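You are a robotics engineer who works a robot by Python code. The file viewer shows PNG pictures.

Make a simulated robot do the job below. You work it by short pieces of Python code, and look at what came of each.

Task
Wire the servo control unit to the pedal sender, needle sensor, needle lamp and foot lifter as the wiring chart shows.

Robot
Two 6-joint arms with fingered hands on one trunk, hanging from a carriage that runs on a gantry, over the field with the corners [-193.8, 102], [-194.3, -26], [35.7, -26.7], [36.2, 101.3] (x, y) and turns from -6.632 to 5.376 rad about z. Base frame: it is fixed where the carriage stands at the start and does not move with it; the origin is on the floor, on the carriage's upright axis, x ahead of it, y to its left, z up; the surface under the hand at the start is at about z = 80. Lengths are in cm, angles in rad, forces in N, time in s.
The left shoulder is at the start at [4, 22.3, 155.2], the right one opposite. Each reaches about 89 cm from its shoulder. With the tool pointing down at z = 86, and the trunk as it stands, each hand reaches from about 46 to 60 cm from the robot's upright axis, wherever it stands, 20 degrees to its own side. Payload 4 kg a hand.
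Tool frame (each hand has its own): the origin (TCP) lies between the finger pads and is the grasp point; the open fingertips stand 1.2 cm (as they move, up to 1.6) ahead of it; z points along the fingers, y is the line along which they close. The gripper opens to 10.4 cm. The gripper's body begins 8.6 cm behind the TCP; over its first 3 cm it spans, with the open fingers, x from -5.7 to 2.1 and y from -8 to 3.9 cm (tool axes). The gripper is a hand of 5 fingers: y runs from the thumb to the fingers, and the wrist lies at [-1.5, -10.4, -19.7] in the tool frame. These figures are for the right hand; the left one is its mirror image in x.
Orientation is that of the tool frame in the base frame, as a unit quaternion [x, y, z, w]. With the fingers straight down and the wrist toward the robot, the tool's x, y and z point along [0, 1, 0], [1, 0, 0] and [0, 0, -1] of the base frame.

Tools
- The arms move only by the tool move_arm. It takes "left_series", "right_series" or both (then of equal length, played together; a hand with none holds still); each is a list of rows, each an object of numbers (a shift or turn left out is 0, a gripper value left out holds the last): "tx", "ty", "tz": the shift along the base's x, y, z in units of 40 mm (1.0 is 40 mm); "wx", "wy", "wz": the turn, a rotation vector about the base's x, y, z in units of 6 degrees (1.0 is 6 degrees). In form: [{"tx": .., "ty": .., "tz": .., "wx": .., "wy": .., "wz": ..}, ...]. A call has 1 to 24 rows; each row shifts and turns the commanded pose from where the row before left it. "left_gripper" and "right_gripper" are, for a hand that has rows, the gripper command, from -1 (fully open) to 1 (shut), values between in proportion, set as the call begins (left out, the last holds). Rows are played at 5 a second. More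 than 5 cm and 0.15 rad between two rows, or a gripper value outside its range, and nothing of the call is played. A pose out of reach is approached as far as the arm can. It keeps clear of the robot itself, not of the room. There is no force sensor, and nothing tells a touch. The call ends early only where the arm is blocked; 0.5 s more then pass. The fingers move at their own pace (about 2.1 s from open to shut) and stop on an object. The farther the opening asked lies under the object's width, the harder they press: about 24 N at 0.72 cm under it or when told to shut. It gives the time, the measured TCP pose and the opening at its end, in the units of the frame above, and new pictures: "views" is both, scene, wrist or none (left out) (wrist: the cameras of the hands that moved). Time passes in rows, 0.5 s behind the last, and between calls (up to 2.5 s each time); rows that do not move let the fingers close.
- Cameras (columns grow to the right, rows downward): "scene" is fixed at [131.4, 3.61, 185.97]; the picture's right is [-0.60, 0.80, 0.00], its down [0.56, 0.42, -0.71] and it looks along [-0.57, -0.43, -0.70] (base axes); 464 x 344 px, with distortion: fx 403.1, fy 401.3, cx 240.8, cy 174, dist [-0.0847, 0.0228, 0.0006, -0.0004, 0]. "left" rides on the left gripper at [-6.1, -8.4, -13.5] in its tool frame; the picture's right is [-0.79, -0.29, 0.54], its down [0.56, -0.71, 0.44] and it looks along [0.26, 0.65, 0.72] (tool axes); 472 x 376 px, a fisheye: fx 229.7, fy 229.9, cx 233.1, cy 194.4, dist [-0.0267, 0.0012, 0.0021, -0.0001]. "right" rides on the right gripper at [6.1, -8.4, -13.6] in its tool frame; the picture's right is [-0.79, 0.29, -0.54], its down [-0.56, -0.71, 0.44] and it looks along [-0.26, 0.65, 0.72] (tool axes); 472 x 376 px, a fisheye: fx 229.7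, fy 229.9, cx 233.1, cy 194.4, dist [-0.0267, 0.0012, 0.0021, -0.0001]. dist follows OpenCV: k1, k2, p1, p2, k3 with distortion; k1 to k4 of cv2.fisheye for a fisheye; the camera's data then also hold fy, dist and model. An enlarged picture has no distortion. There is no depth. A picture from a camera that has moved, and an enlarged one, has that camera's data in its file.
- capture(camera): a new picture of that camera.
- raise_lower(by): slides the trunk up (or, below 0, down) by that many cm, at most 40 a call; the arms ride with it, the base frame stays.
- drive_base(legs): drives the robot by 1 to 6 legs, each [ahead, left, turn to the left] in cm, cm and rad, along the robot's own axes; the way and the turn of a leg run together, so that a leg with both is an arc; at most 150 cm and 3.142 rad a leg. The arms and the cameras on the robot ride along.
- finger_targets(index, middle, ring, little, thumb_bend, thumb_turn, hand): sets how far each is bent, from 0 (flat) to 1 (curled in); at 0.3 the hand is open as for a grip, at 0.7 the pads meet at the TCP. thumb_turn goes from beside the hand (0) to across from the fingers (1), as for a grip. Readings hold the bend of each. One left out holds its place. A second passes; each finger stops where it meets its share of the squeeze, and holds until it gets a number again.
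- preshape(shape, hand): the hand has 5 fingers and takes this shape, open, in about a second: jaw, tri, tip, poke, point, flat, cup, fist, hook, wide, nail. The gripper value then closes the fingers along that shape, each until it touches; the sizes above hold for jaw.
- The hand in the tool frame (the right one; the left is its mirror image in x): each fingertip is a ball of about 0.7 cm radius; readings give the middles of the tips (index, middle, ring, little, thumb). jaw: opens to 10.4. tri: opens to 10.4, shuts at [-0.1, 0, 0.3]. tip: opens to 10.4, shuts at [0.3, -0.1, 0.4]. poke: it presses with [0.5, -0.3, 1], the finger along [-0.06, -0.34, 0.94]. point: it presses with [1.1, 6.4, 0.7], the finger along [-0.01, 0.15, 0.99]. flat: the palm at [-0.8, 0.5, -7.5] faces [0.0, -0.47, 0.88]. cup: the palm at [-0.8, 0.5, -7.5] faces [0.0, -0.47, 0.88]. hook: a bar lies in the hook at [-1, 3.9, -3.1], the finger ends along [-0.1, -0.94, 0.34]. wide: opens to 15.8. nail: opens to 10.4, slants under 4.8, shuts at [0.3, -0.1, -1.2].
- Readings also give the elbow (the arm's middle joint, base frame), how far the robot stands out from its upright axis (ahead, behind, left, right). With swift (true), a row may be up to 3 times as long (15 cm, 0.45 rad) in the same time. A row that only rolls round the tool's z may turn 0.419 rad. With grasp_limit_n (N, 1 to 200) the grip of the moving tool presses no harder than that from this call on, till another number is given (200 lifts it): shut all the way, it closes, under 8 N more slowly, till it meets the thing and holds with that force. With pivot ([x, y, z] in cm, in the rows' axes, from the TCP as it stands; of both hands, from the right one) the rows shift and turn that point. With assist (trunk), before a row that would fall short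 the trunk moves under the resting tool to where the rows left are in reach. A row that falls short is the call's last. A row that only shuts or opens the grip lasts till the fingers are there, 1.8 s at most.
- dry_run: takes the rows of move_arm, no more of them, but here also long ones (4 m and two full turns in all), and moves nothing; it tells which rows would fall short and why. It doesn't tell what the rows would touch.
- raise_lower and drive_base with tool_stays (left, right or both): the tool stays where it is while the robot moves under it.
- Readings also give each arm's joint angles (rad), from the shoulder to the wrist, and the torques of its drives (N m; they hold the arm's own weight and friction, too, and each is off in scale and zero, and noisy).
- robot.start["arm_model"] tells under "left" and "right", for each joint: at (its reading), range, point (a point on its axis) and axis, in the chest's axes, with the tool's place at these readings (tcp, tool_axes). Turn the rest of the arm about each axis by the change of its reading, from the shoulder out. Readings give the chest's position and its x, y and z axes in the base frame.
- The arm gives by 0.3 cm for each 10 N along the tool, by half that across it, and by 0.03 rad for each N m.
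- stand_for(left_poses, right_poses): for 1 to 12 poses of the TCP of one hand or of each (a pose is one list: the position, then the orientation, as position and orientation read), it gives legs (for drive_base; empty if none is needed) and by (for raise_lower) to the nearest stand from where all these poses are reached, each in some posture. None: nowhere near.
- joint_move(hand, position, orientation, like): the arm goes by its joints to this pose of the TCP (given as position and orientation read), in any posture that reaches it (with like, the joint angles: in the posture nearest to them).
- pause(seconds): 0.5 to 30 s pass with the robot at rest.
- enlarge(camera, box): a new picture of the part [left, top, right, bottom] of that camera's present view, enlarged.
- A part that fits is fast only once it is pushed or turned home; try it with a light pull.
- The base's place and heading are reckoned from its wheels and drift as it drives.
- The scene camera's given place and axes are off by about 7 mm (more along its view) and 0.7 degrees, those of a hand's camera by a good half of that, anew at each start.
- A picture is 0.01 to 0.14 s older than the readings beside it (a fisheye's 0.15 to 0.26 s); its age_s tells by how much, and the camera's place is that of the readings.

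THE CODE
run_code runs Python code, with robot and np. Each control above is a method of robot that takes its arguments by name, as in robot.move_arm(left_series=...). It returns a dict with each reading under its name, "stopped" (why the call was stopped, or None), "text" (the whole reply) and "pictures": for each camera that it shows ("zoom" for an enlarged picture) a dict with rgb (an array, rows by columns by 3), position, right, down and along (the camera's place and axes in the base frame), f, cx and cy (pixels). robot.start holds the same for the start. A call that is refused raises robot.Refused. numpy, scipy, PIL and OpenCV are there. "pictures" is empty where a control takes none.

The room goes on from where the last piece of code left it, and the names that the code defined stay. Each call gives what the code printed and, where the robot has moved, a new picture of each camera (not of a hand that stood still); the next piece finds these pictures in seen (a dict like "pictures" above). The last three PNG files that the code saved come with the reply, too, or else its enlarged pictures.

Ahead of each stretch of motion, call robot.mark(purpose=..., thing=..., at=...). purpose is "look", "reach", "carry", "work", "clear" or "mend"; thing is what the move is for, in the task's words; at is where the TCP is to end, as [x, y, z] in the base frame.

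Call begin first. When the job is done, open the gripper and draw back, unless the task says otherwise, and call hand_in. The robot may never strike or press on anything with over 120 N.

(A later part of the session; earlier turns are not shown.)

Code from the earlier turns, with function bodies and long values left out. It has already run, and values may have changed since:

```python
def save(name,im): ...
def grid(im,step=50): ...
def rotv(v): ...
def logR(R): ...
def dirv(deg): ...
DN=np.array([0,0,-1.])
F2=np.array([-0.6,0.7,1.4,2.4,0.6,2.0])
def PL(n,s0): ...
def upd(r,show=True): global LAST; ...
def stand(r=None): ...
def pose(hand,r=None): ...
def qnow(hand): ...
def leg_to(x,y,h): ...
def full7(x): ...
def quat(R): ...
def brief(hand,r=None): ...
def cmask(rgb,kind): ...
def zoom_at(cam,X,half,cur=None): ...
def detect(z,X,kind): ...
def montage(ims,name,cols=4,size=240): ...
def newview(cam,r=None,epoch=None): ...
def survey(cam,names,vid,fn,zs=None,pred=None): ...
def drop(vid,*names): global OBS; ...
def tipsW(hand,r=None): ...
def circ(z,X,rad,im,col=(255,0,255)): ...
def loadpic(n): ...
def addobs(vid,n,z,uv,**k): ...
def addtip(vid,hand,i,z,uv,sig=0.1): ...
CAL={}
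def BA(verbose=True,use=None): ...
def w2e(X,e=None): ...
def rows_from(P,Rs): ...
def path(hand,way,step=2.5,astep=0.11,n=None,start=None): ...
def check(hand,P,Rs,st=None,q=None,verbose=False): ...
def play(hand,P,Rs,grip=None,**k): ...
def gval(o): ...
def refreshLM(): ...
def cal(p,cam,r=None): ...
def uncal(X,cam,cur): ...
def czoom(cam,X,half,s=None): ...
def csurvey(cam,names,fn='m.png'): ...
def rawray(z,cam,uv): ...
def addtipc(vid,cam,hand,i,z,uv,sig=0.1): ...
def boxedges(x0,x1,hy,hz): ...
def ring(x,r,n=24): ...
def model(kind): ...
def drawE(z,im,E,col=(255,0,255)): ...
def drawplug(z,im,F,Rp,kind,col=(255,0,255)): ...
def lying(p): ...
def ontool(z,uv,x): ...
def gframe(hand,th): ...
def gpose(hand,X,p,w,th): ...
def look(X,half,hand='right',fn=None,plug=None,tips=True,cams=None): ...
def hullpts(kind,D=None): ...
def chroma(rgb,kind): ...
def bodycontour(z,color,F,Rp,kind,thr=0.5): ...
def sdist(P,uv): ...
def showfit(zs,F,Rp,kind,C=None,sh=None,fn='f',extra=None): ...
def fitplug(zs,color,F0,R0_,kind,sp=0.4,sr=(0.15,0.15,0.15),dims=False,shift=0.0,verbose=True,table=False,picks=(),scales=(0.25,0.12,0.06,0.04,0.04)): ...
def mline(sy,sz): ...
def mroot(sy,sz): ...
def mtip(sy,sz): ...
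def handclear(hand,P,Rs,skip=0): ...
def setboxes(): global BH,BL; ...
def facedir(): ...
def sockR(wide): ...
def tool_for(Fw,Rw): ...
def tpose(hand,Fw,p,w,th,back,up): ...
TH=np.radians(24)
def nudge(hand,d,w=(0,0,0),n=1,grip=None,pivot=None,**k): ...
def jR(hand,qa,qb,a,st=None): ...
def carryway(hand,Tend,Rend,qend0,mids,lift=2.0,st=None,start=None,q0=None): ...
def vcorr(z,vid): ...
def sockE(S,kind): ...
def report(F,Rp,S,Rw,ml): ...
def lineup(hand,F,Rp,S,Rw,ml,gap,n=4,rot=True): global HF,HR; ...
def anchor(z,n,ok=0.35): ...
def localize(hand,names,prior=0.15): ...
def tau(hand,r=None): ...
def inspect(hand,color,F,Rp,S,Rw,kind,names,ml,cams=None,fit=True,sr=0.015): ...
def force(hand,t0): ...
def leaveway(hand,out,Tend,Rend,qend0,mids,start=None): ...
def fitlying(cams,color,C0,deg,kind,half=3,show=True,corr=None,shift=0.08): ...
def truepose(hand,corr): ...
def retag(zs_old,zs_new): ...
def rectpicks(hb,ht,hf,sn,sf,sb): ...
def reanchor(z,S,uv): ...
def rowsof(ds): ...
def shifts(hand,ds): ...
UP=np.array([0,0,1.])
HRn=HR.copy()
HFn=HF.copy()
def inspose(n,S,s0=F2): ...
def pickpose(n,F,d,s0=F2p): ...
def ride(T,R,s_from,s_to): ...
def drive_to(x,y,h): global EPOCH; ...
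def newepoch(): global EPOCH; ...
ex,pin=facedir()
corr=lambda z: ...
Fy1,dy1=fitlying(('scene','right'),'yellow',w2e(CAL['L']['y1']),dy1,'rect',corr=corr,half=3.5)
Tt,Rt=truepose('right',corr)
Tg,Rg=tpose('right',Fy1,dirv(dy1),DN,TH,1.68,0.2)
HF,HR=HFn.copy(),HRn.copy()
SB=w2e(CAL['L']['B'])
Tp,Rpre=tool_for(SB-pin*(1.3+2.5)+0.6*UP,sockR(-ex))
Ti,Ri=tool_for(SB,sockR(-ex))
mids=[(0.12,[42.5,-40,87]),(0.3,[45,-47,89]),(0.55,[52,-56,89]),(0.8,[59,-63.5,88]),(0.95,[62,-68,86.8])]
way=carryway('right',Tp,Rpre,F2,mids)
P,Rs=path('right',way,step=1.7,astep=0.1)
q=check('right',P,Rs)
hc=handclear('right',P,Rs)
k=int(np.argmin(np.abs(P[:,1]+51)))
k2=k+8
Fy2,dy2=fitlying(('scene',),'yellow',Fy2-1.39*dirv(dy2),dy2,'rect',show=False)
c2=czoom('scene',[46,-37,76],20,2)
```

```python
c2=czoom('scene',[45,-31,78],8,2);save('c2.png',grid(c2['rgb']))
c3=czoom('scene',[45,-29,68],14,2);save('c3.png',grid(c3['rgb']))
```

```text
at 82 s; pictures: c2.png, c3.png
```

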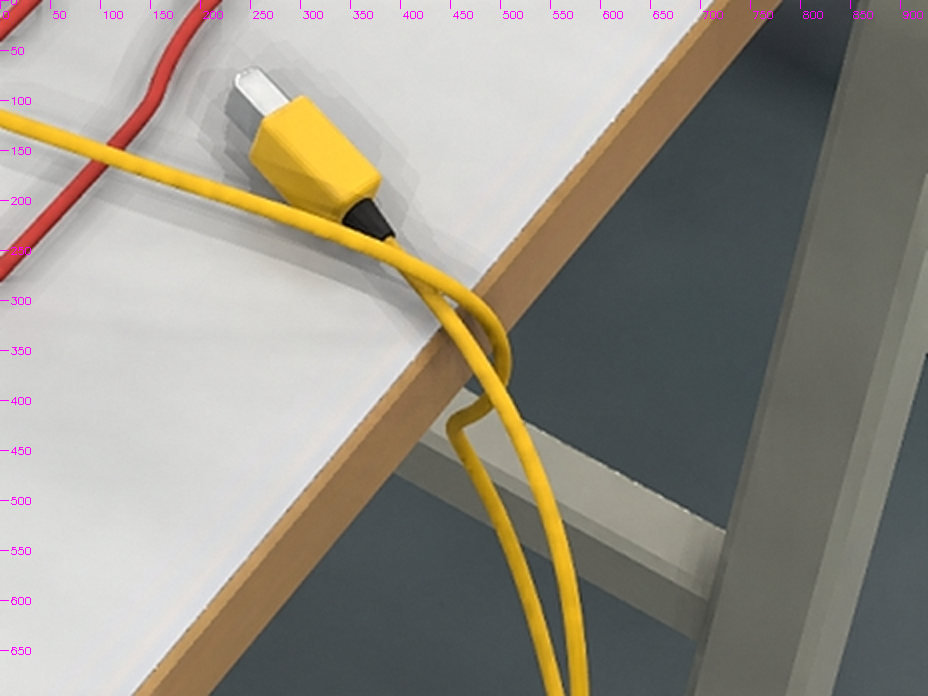

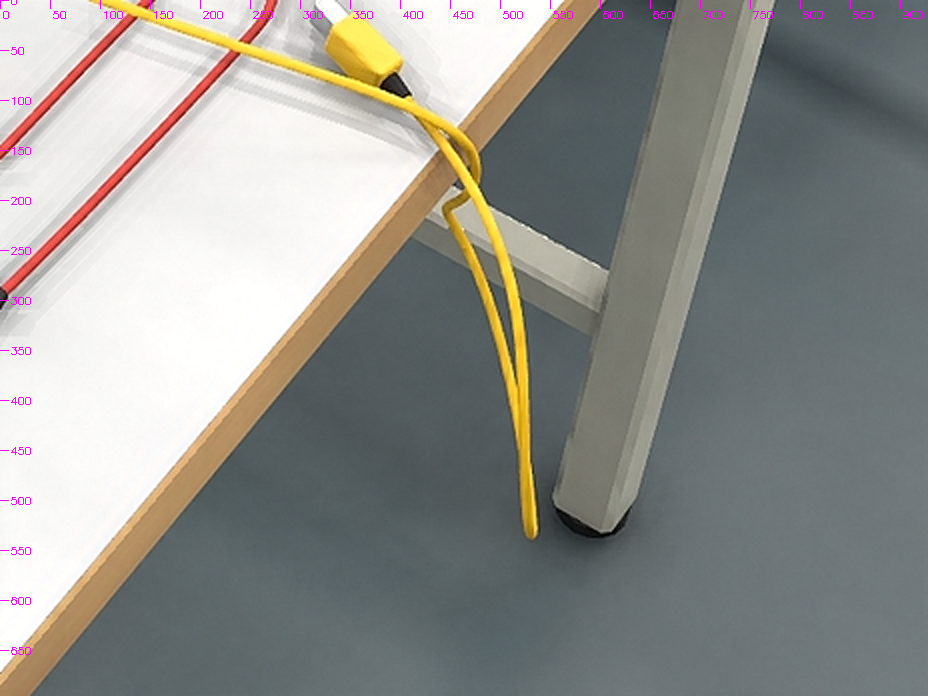

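```python
play('right',P[k2:],Rs[k2:]);brief('right')
c2=czoom('scene',[48,-38,78],16,2);save('c2.png',grid(c2['rgb']))
```

```text
t 84.4 pos [62.43, -70.32, 86.18] open 0.72 q [-0.831  0.787  1.449  2.18   0.525  2.318] chest [26.11, -12.0, 144.24] stopped None
 tips [[0.66, 1.04, 0.41], [-1.06, 0.99, 0.38], [-2.72, -0.4, -6.48], [-4.31, -0.69, -7.06], [0.05, -1.3, 0.22]] bend [0.67, 0.68, 1.0, 1.0, 0.65, 1.0] tau [-3.76, 5.5, 0.89, 1.78, -0.46, 0.97, -0.12]
at 84 s; pictures: scene, right, c2.png
```

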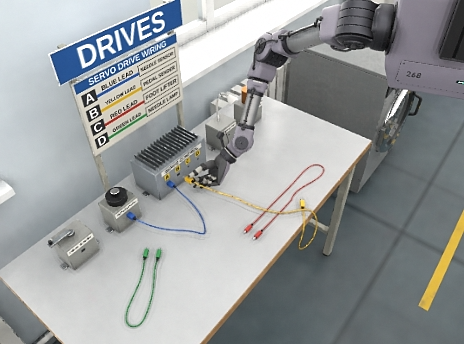

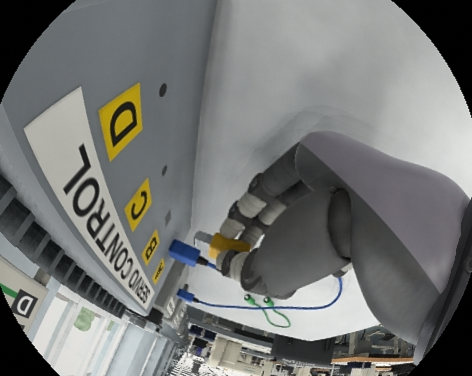

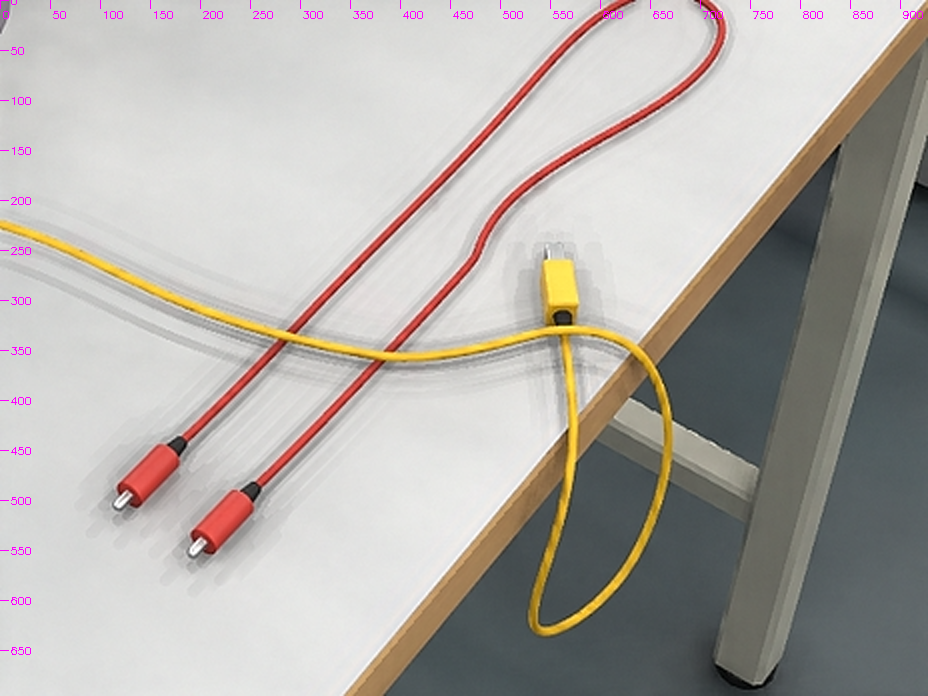

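```python
corr,x_=localize('right',['B','C','D','lA','lB','lC','lD'])
T,R=pose('right');F0=T+R@HF;R0_=R@HR
zs=[czoom('scene',F0+0.6*pin,3.2,2),corr(czoom('right',F0+0.6*pin,3.4,2))]
for j,z in enumerate(zs):
    im=z['rgb'].copy();drawE(z,im,sockE(SB,'rect'),(0,255,0));save('f%d.png'%j,grid(im))
```

```text
localize [ 0.09 -0.21  0.05] [-0.11 -0.08  0.  ] {'B': 0.01, 'C': 0.02, 'D': 0.04, 'lA': 0.01, 'lB': 0.01, 'lC': 0.02, 'lD': 0.08}
at 84 s; pictures: m.png, f0.png, f1.png
```

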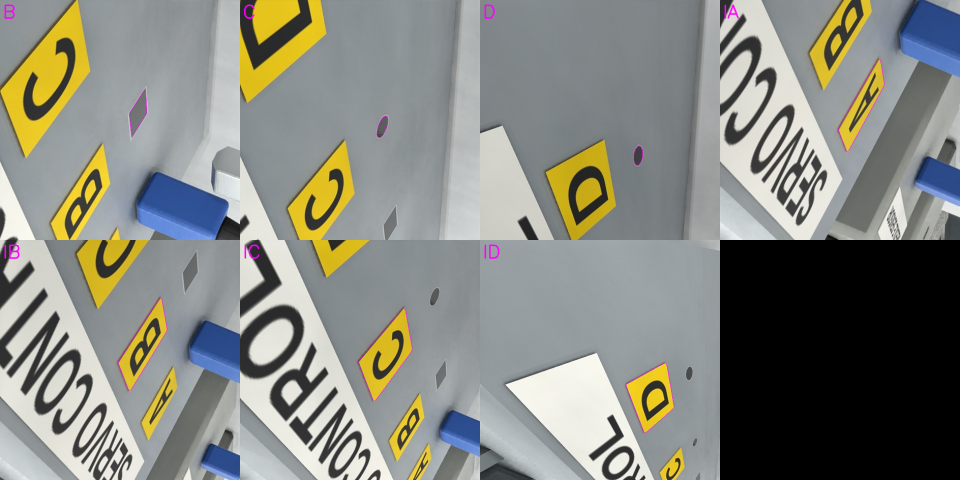

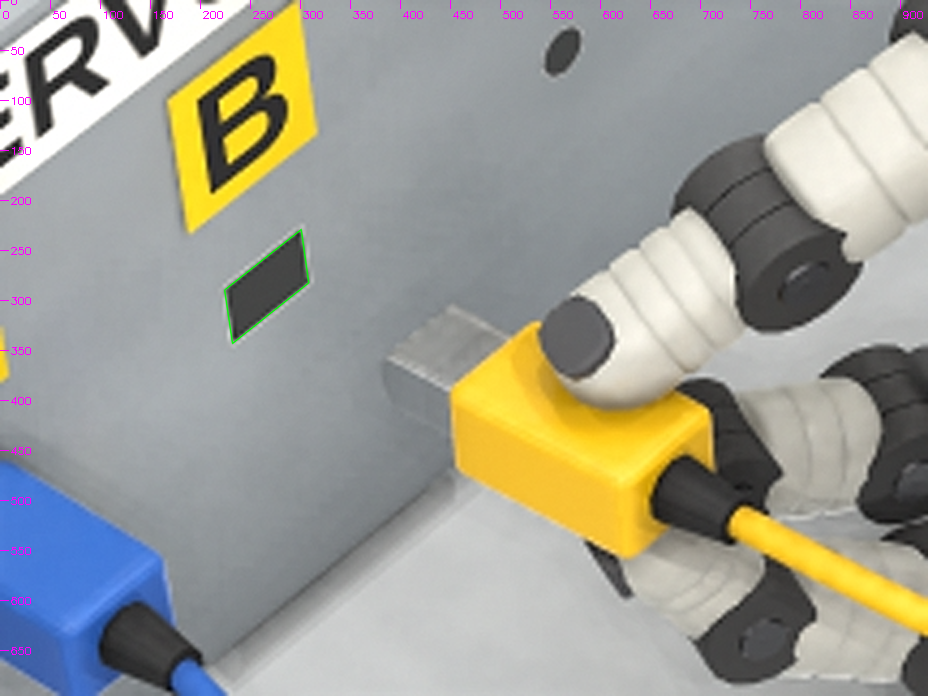

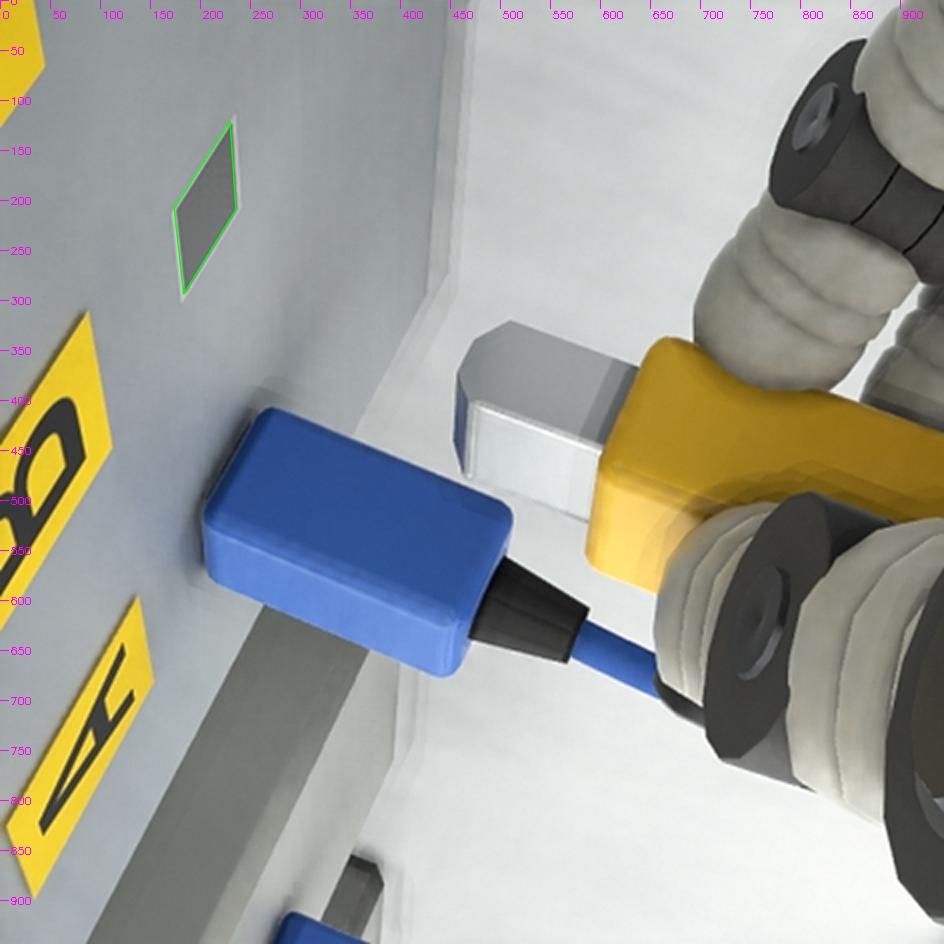

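```python
picks=rectpicks([(515,322),(636,365)],[(480,402),(598,445)],[(476,483),(585,521)],[(394,358),(450,392)],[(455,305),(503,335)],[])
F,Rp,C,sh,D=fitplug(zs,'yellow',F0,R0_,'rect',shift=0.01,picks=picks,sr=(0.07,)*3,scales=(0.25,0.15,0.1,0.06,0.04,0.04));report(F,Rp,SB,sockR(-ex),1.3)
showfit(zs,F,Rp,'rect',extra=sockE(SB,'rect'))
Tn,Rn=pose('right');w=logR(sockR(-ex)@Rp.T);Ti=SB+rotv(w)@(Tn-F);check('right',[Tn,Ti,Ti+1.3*pin],[Rn,rotv(w)@Rn,rotv(w)@Rn]);print(handclear('right',[Ti],[rotv(w)@Rn]))
```

```text
fit F [ 63.279 -72.002  86.045] axis [ 0.043 -0.999 -0.009] wide [-0.997 -0.042 -0.071] drot [ 3.9  2.3 -0.8] sd [0.01 0.01 0.01] [0.6 0.3 0.3] shift [ 0.  0. -0.  0.] inl [0.33, 0.37] 
tip-socket (ex,in,up) [ 0.14 -2.57  0.62] front [ 0.09 -3.87  0.63] turn needed deg (ex,in,up) [-0.6 -4.1 -2.6]
rows 2 margin 0.31 sv 4.2 clear 4.4 ctl max dq 0.14 end q [-0.806  0.849  1.318  2.287  0.436  2.304]
[(1.2, 'ctl', 11)]
at 84 s; pictures: f0.png, f1.png
```

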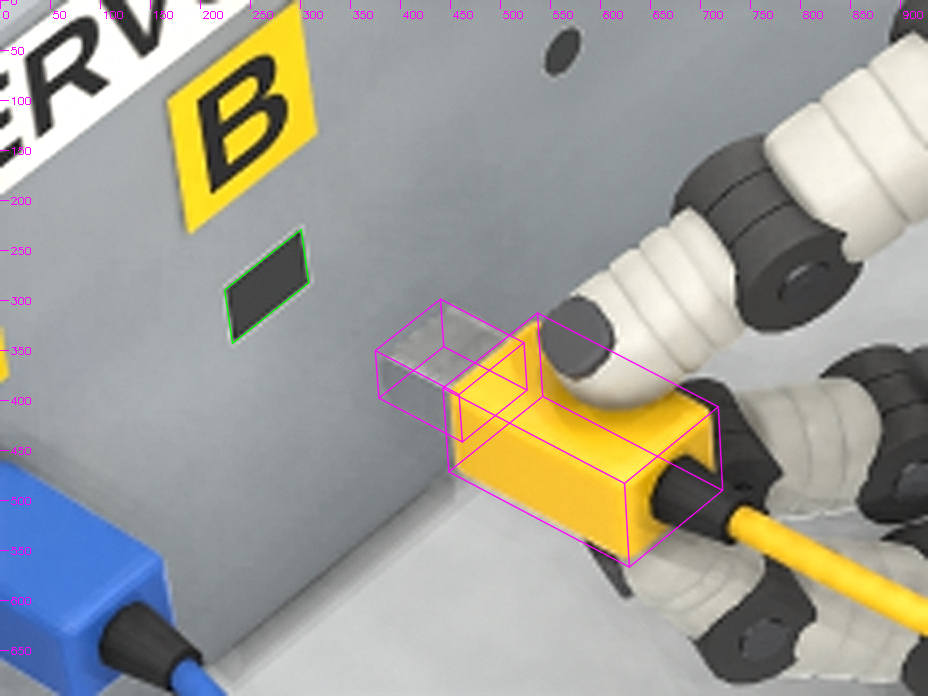

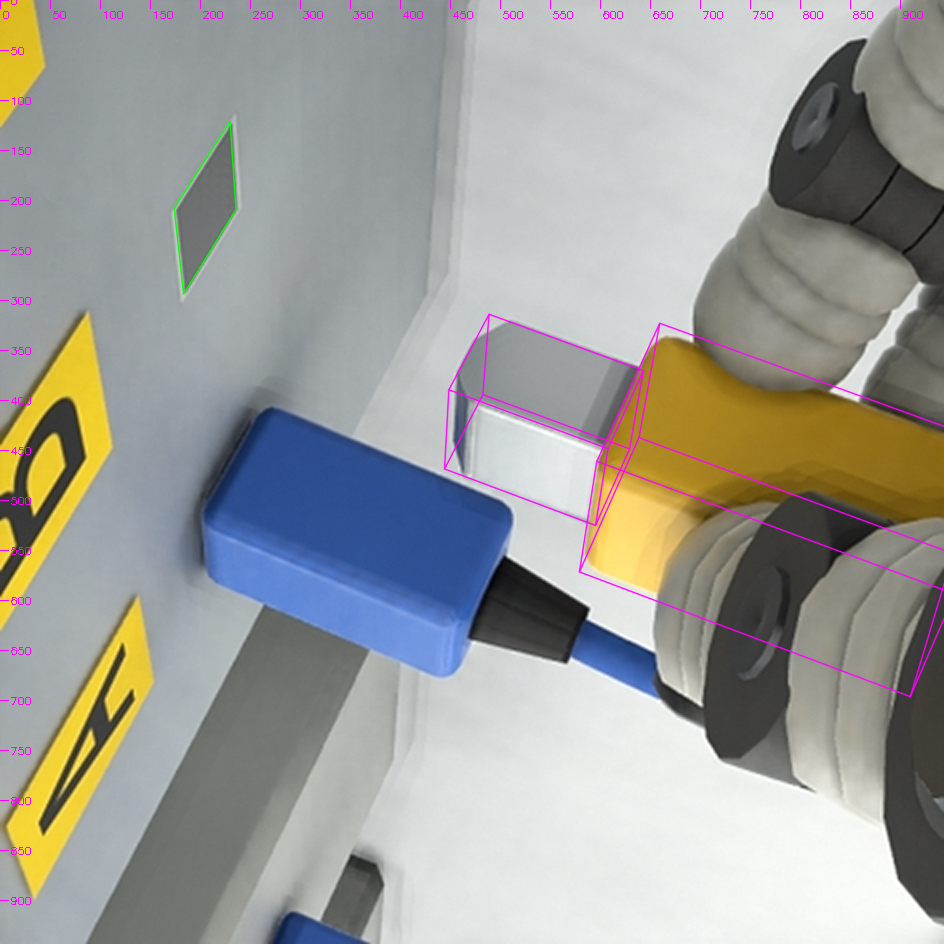

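```python
F,Rp=lineup('right',F,Rp,SB,sockR(-ex),1.3,0.35,n=5);brief('right')
```

```text
t 85.8 pos [62.44, -72.4, 85.62] open 0.72 q [-0.819  0.838  1.401  2.361  0.49   2.21 ] chest [26.11, -12.01, 144.24] stopped None
 tips [[0.66, 1.04, 0.41], [-1.06, 0.99, 0.38], [-2.72, -0.4, -6.48], [-4.31, -0.69, -7.06], [0.05, -1.3, 0.22]] bend [0.67, 0.68, 1.0, 1.0, 0.65, 1.0] tau [-3.7, 6.29, 0.74, 1.21, -0.39, 0.67, -0.13]
at 86 s; pictures: scene, right
```

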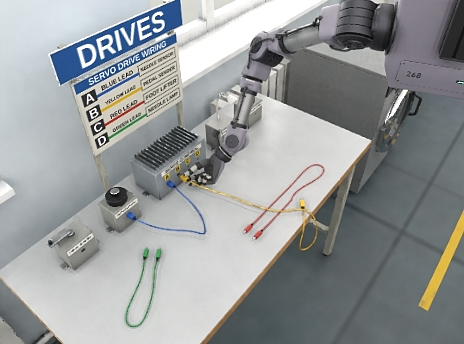

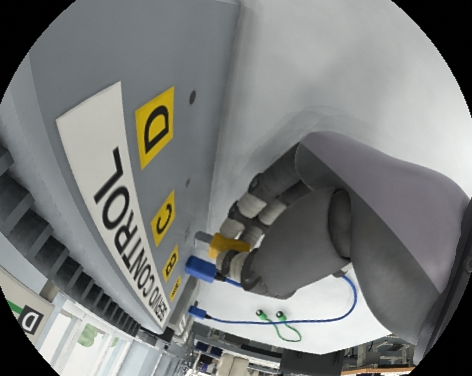

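```python
F,Rp,zs=inspect('right','yellow',F,Rp,SB,sockR(-ex),'rect',['C','D','lA','lB','lC','lD'],1.3)
```

```text
localize [ 0.04  0.14 -0.2 ] [-0.1  -0.2  -0.01] {'C': 0.02, 'D': 0.04, 'lA': 0.02, 'lB': 0.0, 'lC': 0.04, 'lD': 0.08}
fit F [ 63.289 -74.089  85.55 ] axis [-0.005 -1.     0.007] wide [-1.     0.005 -0.005] drot [ 0.3 -0.1  0.4] sd [0.02 0.02 0.02] [0.8 0.6 0.6] shift [-0.02 -0.01  0.02 -0.  ] inl [0.4, 0.23] 
tip-socket (ex,in,up) [ 0.1  -0.48  0.14] front [ 0.1  -1.78  0.13] turn needed deg (ex,in,up) [ 0.4 -0.3  0.1]
at 86 s; pictures: m.png, g0.png, g1.png
```

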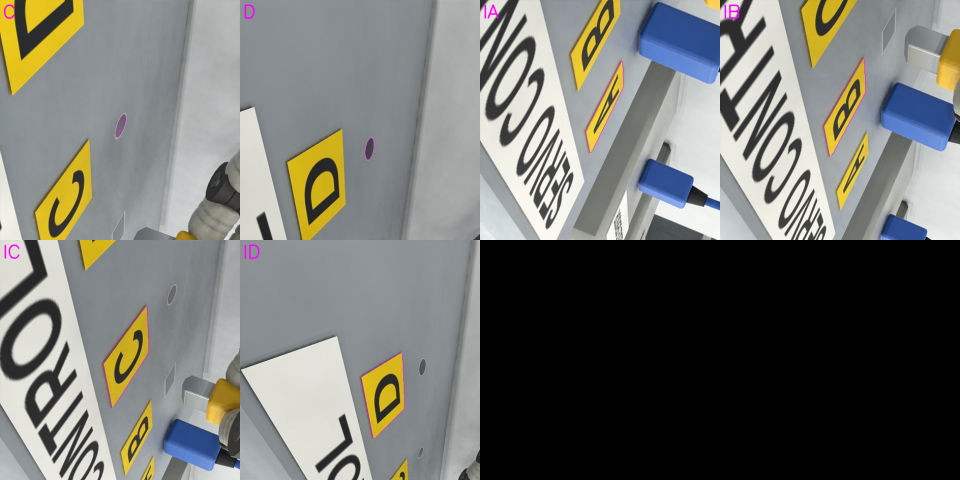

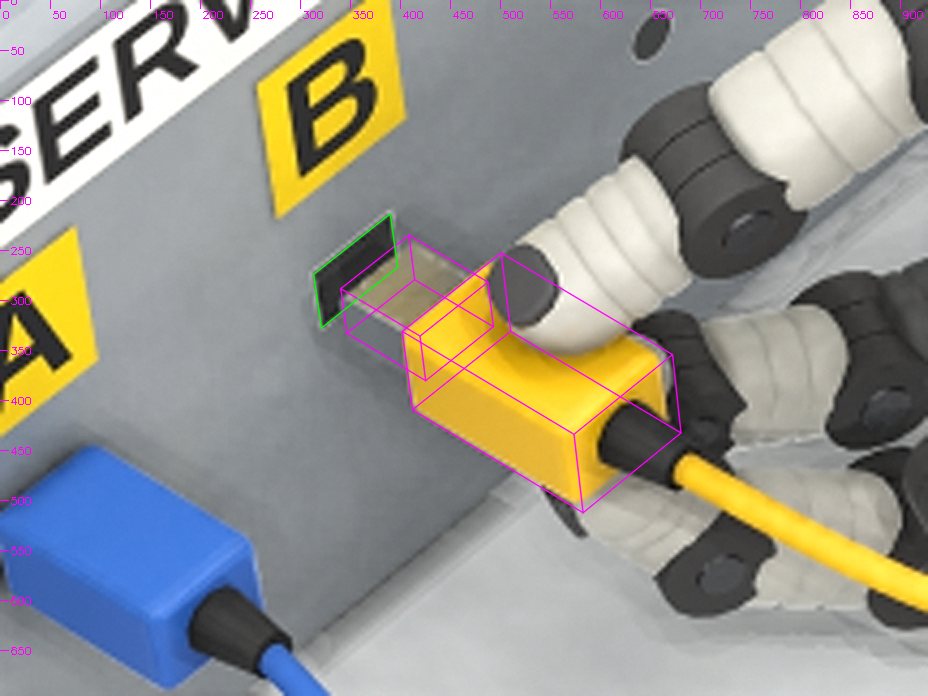

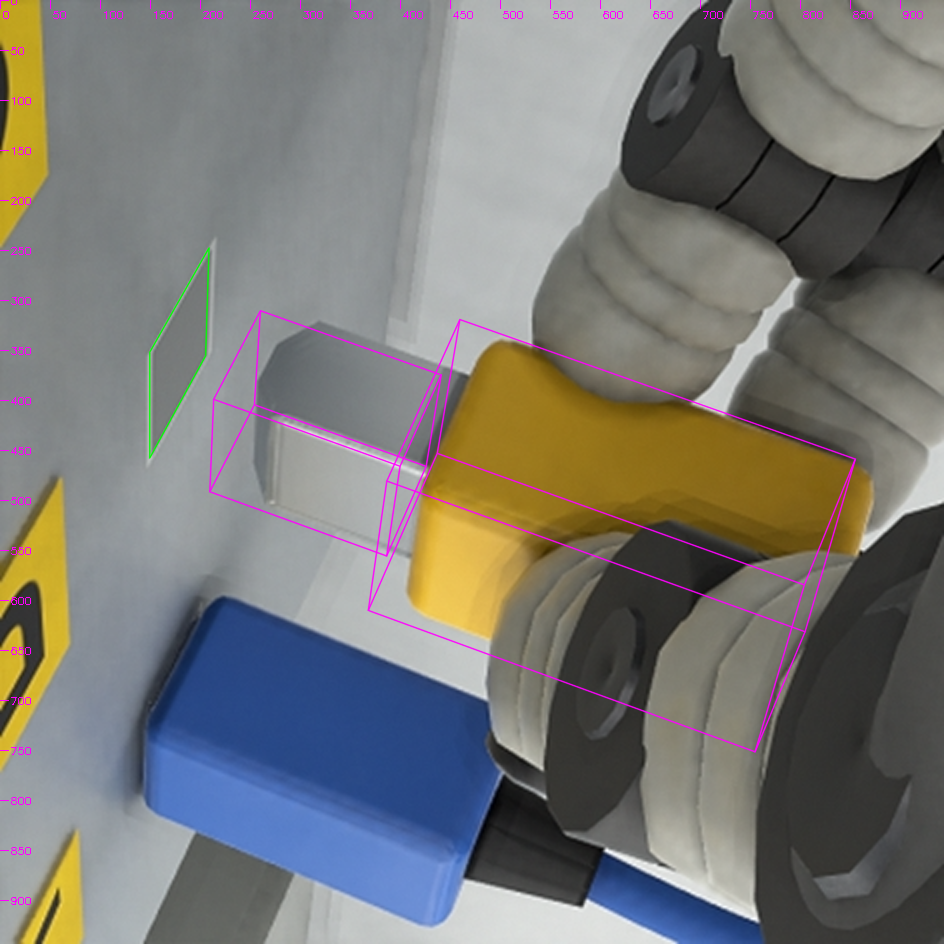

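```python
upd(robot.pause(seconds=0.5))
F,Rp,zs=inspect('right','yellow',F,Rp,SB,sockR(-ex),'rect',['C','D','lA','lB','lC','lD'],1.3)
```

```text
localize [ 0.09 -0.09 -0.14] [-0.07 -0.05  0.03] {'C': 0.02, 'D': 0.04, 'lA': 0.01, 'lB': 0.0, 'lC': 0.03, 'lD': 0.07}
fit F [ 63.293 -74.087  85.581] axis [-0.002 -1.     0.003] wide [-1.     0.002 -0.004] drot [-0.   0.2 -0.2] sd [0.02 0.01 0.02] [0.8 0.5 0.5] shift [ 0.  0. -0.  0.] inl [0.43, 0.41] 
tip-socket (ex,in,up) [ 0.11 -0.48  0.17] front [ 0.11 -1.78  0.16] turn needed deg (ex,in,up) [ 0.2 -0.3 -0.1]
at 86 s; pictures: scene, m.png, g0.png, g1.png
```

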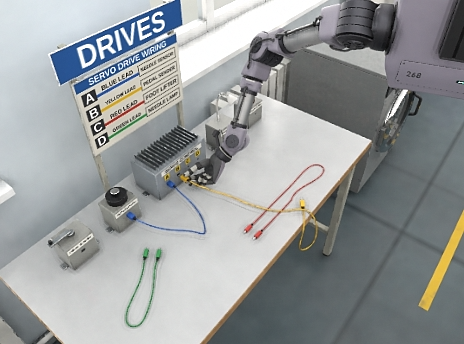

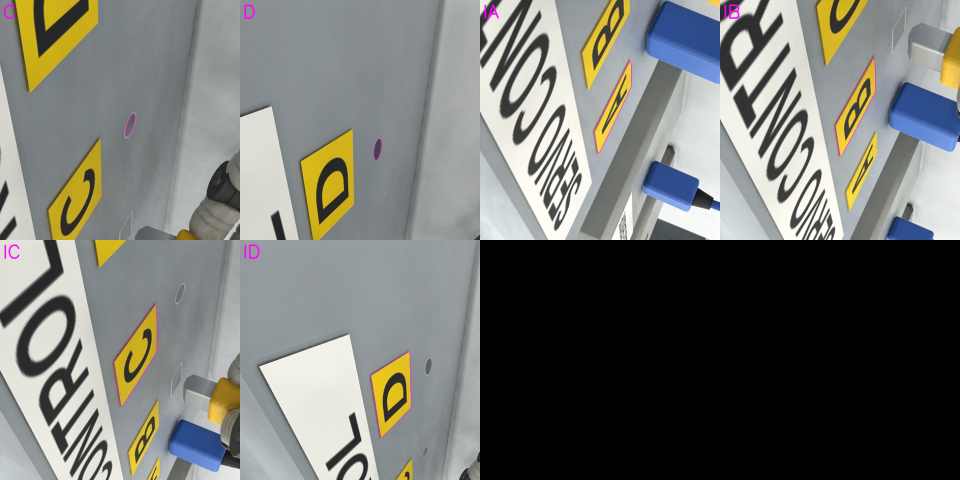

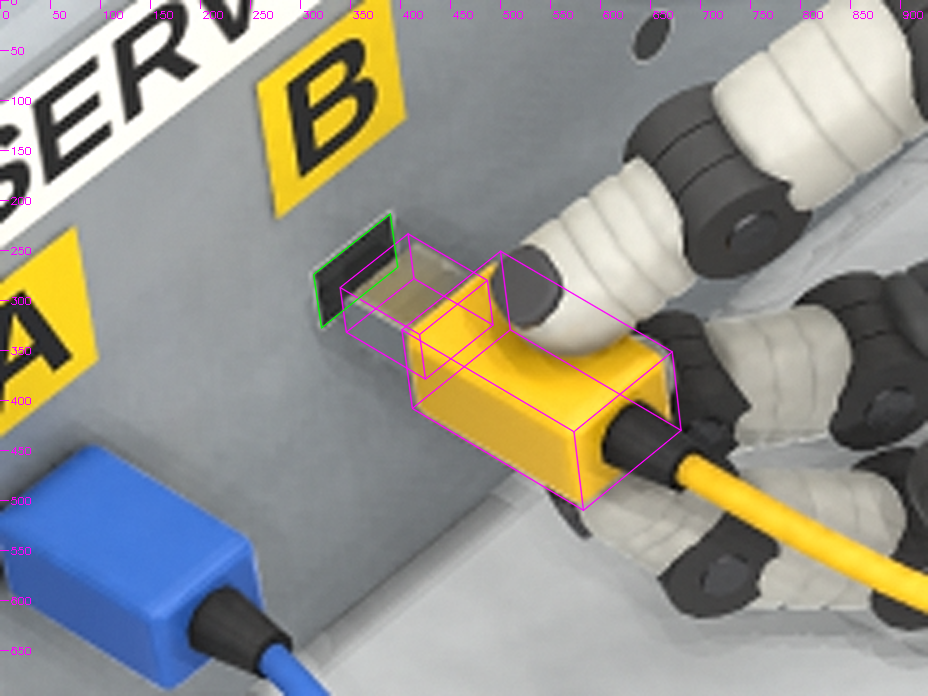

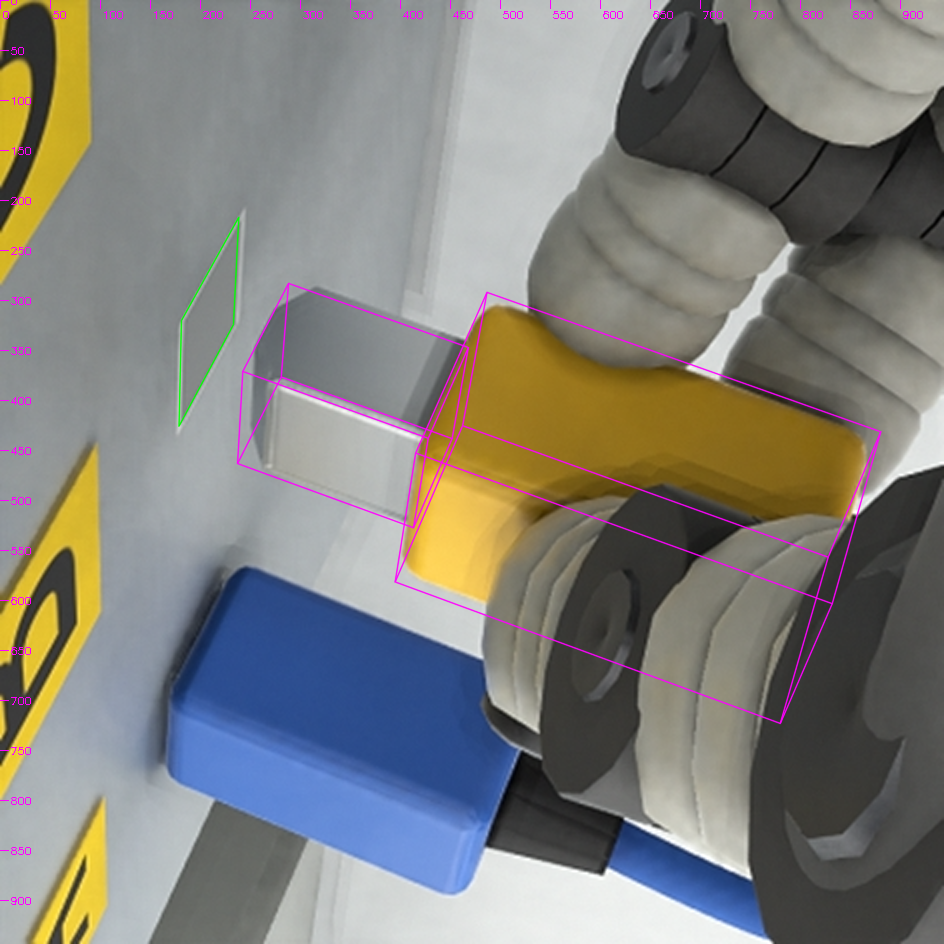

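```python
d=-0.11*ex-0.17*UP+0.27*pin
robot.mark(purpose='work',thing='yellow plug into socket B',at=(pose('right')[0]+1.78*pin-0.17*UP-0.11*ex).tolist())
shifts('right',[d/2,d/2,0*d,0*d])
F,Rp,zs=inspect('right','yellow',F+d,Rp,SB,sockR(-ex),'rect',['C','D','lA','lB','lC','lD'],1.3)
```

```text
localize [ 0.03 -0.13 -0.06] [-0.08 -0.02  0.04] {'C': 0.02, 'D': 0.04, 'lA': 0.01, 'lB': 0.0, 'lC': 0.03, 'lD': 0.06}
fit F [ 63.127 -74.331  85.376] axis [-0.001 -1.    -0.005] wide [-1.     0.001 -0.002] drot [-0.1  0.  -0.5] sd [0.02 0.01 0.02] [0.8 0.5 0.5] shift [ 0.01  0.   -0.01  0.  ] inl [0.38, 0.41] 
tip-socket (ex,in,up) [-0.06 -0.24 -0.05] front [-0.06 -1.54 -0.04] turn needed deg (ex,in,up) [-0.3 -0.1 -0.1]
at 87 s; pictures: scene, m.png, g0.png, g1.png
```

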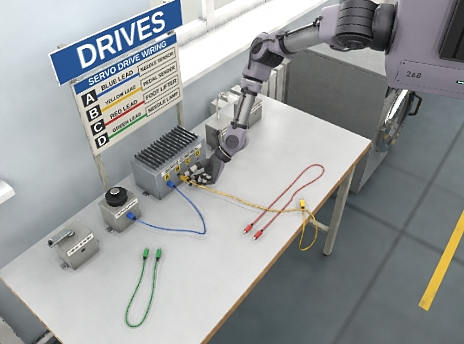

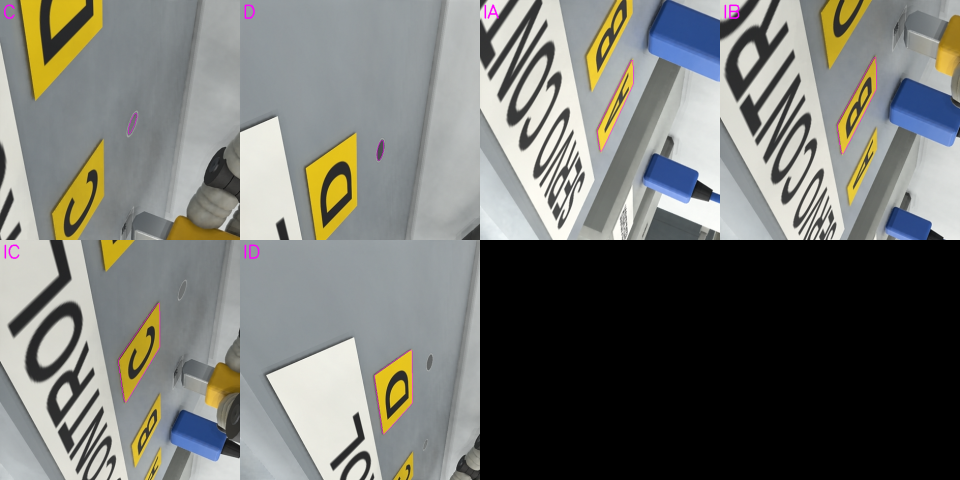

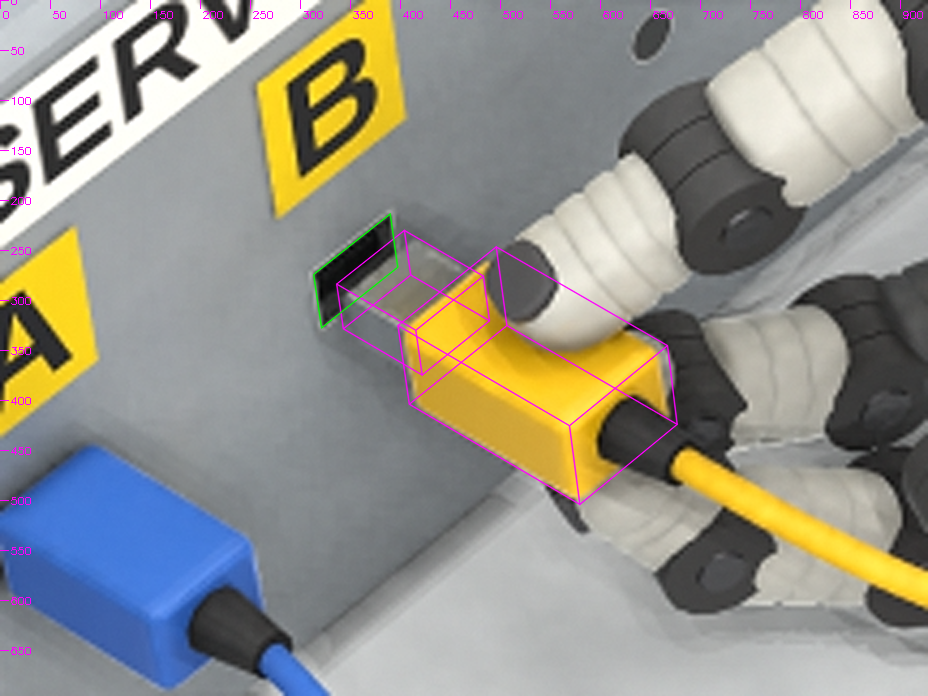

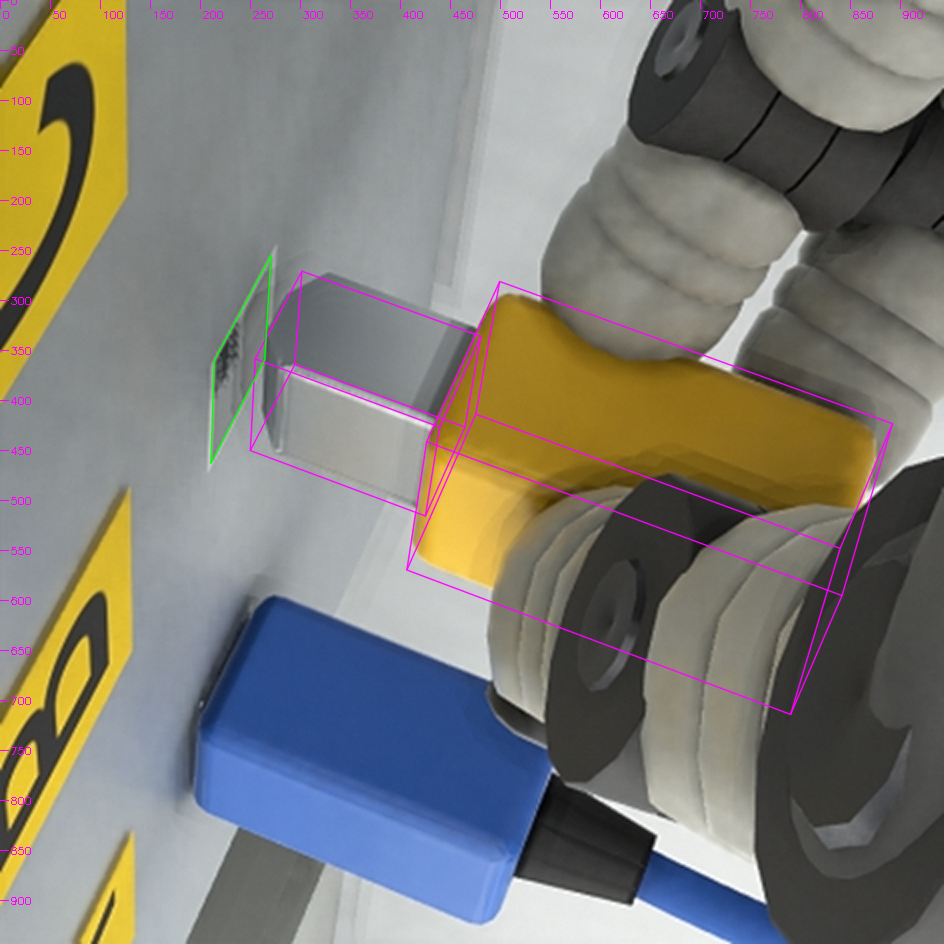

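```python
tau0=tau('right');T0=pose('right')[0]
shifts('right',[0.05*ex+0.03*UP+0.2*pin]+[0.27*pin]*3);f=force('right',tau0);print(pose('right')[0]-T0)
if f[1]<6.5:
    shifts('right',[0.34*pin-0.015*UP]*6);f=force('right',tau0);print(pose('right')[0]-T0)
brief('right')
zs=[czoom('scene',SB-1.5*pin,2.6,2),czoom('right',SB-1.0*pin,3.0,2)]
showfit(zs,SB,sockR(-ex),'rect',fn='g')
```

```text
force by the hand (ex,in,up) N [-0.6  3.9  0.5]
[-0.06 -0.61  0.  ]
force by the hand (ex,in,up) N [ 3.  16.4 -1.1]
[-0.36 -1.59 -0.27]
t 89.8 pos [61.98, -74.31, 85.0] open 0.73 q [-0.805  0.836  1.321  2.267  0.429  2.311] chest [25.92, -11.76, 144.17] stopped None
 tips [[0.59, 0.28, 0.09], [-0.94, 0.99, 0.29], [-2.72, -0.4, -6.48], [-4.31, -0.69, -7.06], [-0.9, -1.36, 0.13]] bend [0.72, 0.69, 1.0, 1.0, 0.64, 1.0] tau [-4.93, 10.11, 0.86, -5.19, -0.53, 4.3, 0.43]
at 90 s; pictures: scene, right, left, g0.png, g1.png
```

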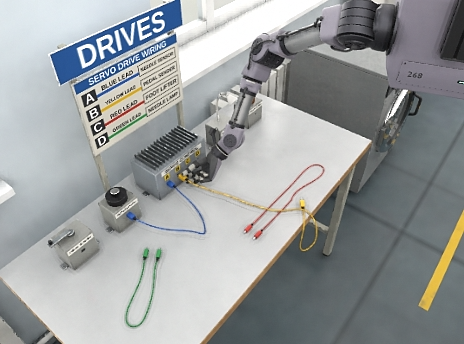

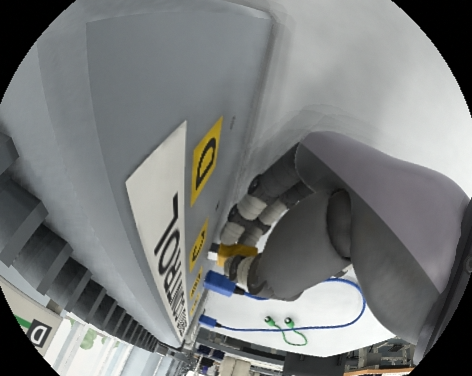

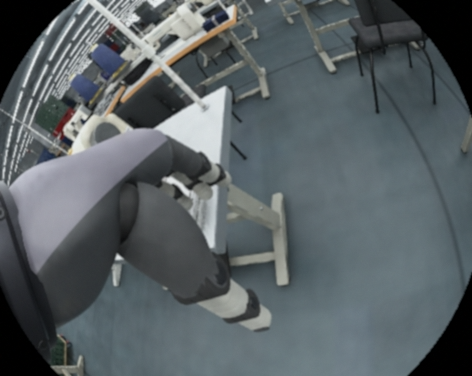

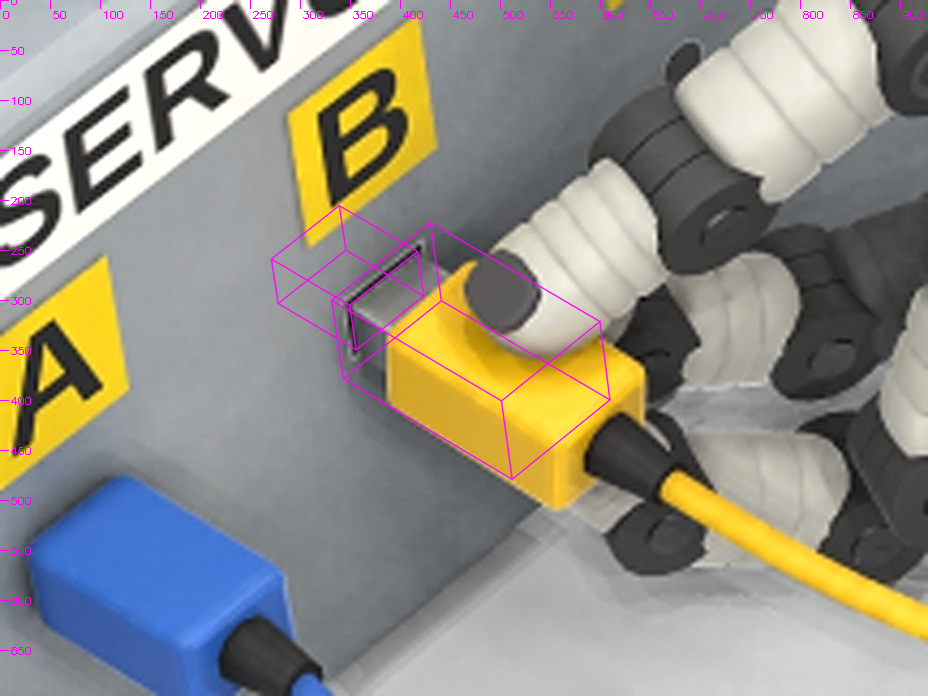

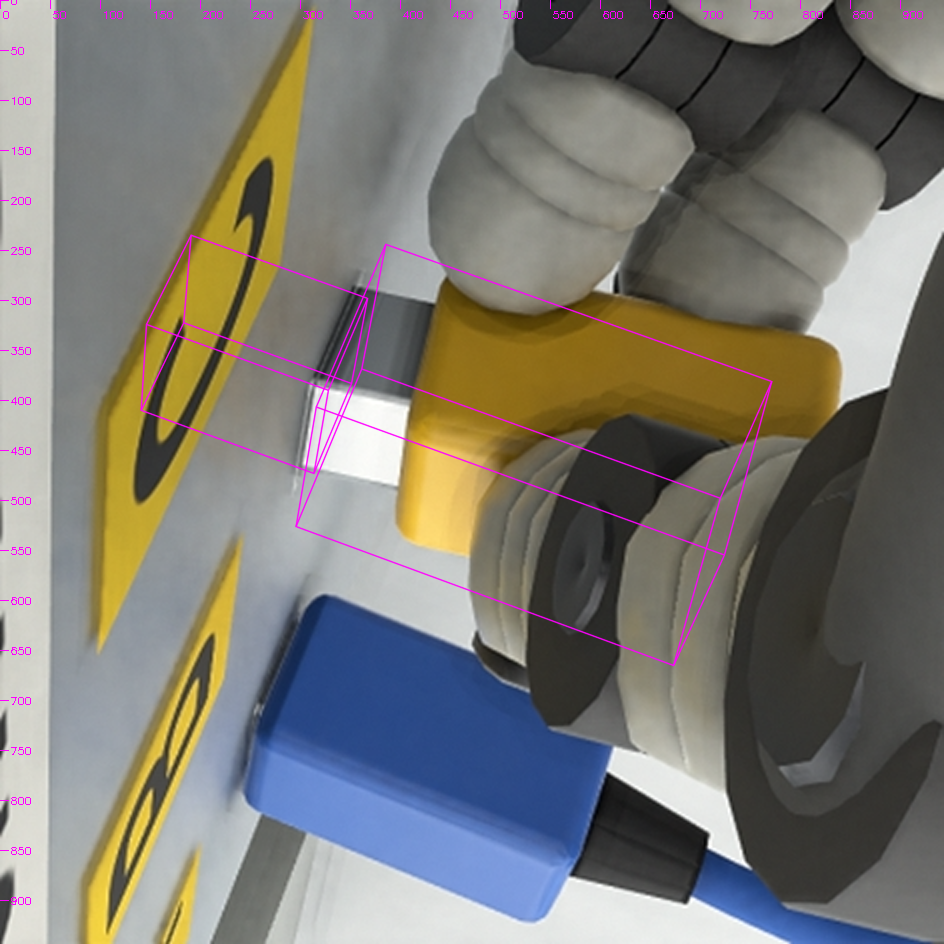

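```python
robot.mark(purpose='mend',thing='yellow plug in socket B',at=(T0+0.9*pin).tolist())
shifts('right',[-0.38*pin+0.02*UP]*4+[0*pin]*2);f=force('right',tau0);print(pose('right')[0]-T0);brief('right')
F,Rp,zs=inspect('right','yellow',SB-0.7*pin,sockR(-ex),SB,sockR(-ex),'rect',['C','D','lA','lB','lC','lD'],1.3,sr=0.1)
```

```text
force by the hand (ex,in,up) N [ 7.5  1.7 -5.8]
[-0.42 -1.67  0.06]
t 91.1 pos [61.92, -74.39, 85.33] open 0.66 q [-0.812  0.84   1.347  2.33   0.457  2.253] chest [26.01, -11.95, 144.26] stopped None
 tips [[0.61, 0.55, 0.19], [-1.08, 1.09, 0.33], [-2.72, -0.4, -6.48], [-4.31, -0.69, -7.06], [-0.72, -1.16, 0.14]] bend [0.71, 0.67, 1.0, 1.0, 0.65, 1.0] tau [0.0, 7.86, 0.85, 2.42, -1.09, 0.21, -0.35]
localize [ 0.11 -0.13  0.  ] [ 0.01  0.02 -0.02] {'lC': 0.01, 'lD': 0.01}
fit F [ 63.1   -75.225  85.313] axis [ 0.047 -0.995  0.085] wide [-0.998 -0.044  0.036] drot [-1.9  2.8  4.9] sd [0.02 0.01 0.02] [1.7 0.6 0.8] shift [-0. -0.  0. -0.] inl [0.45, 0.38] 
tip-socket (ex,in,up) [-0.02  0.65  0.01] front [-0.08 -0.64 -0.1 ] turn needed deg (ex,in,up) [ 4.9  1.9 -2.8]
at 91 s; pictures: scene, right, left, m.png, g0.png, g1.png
```

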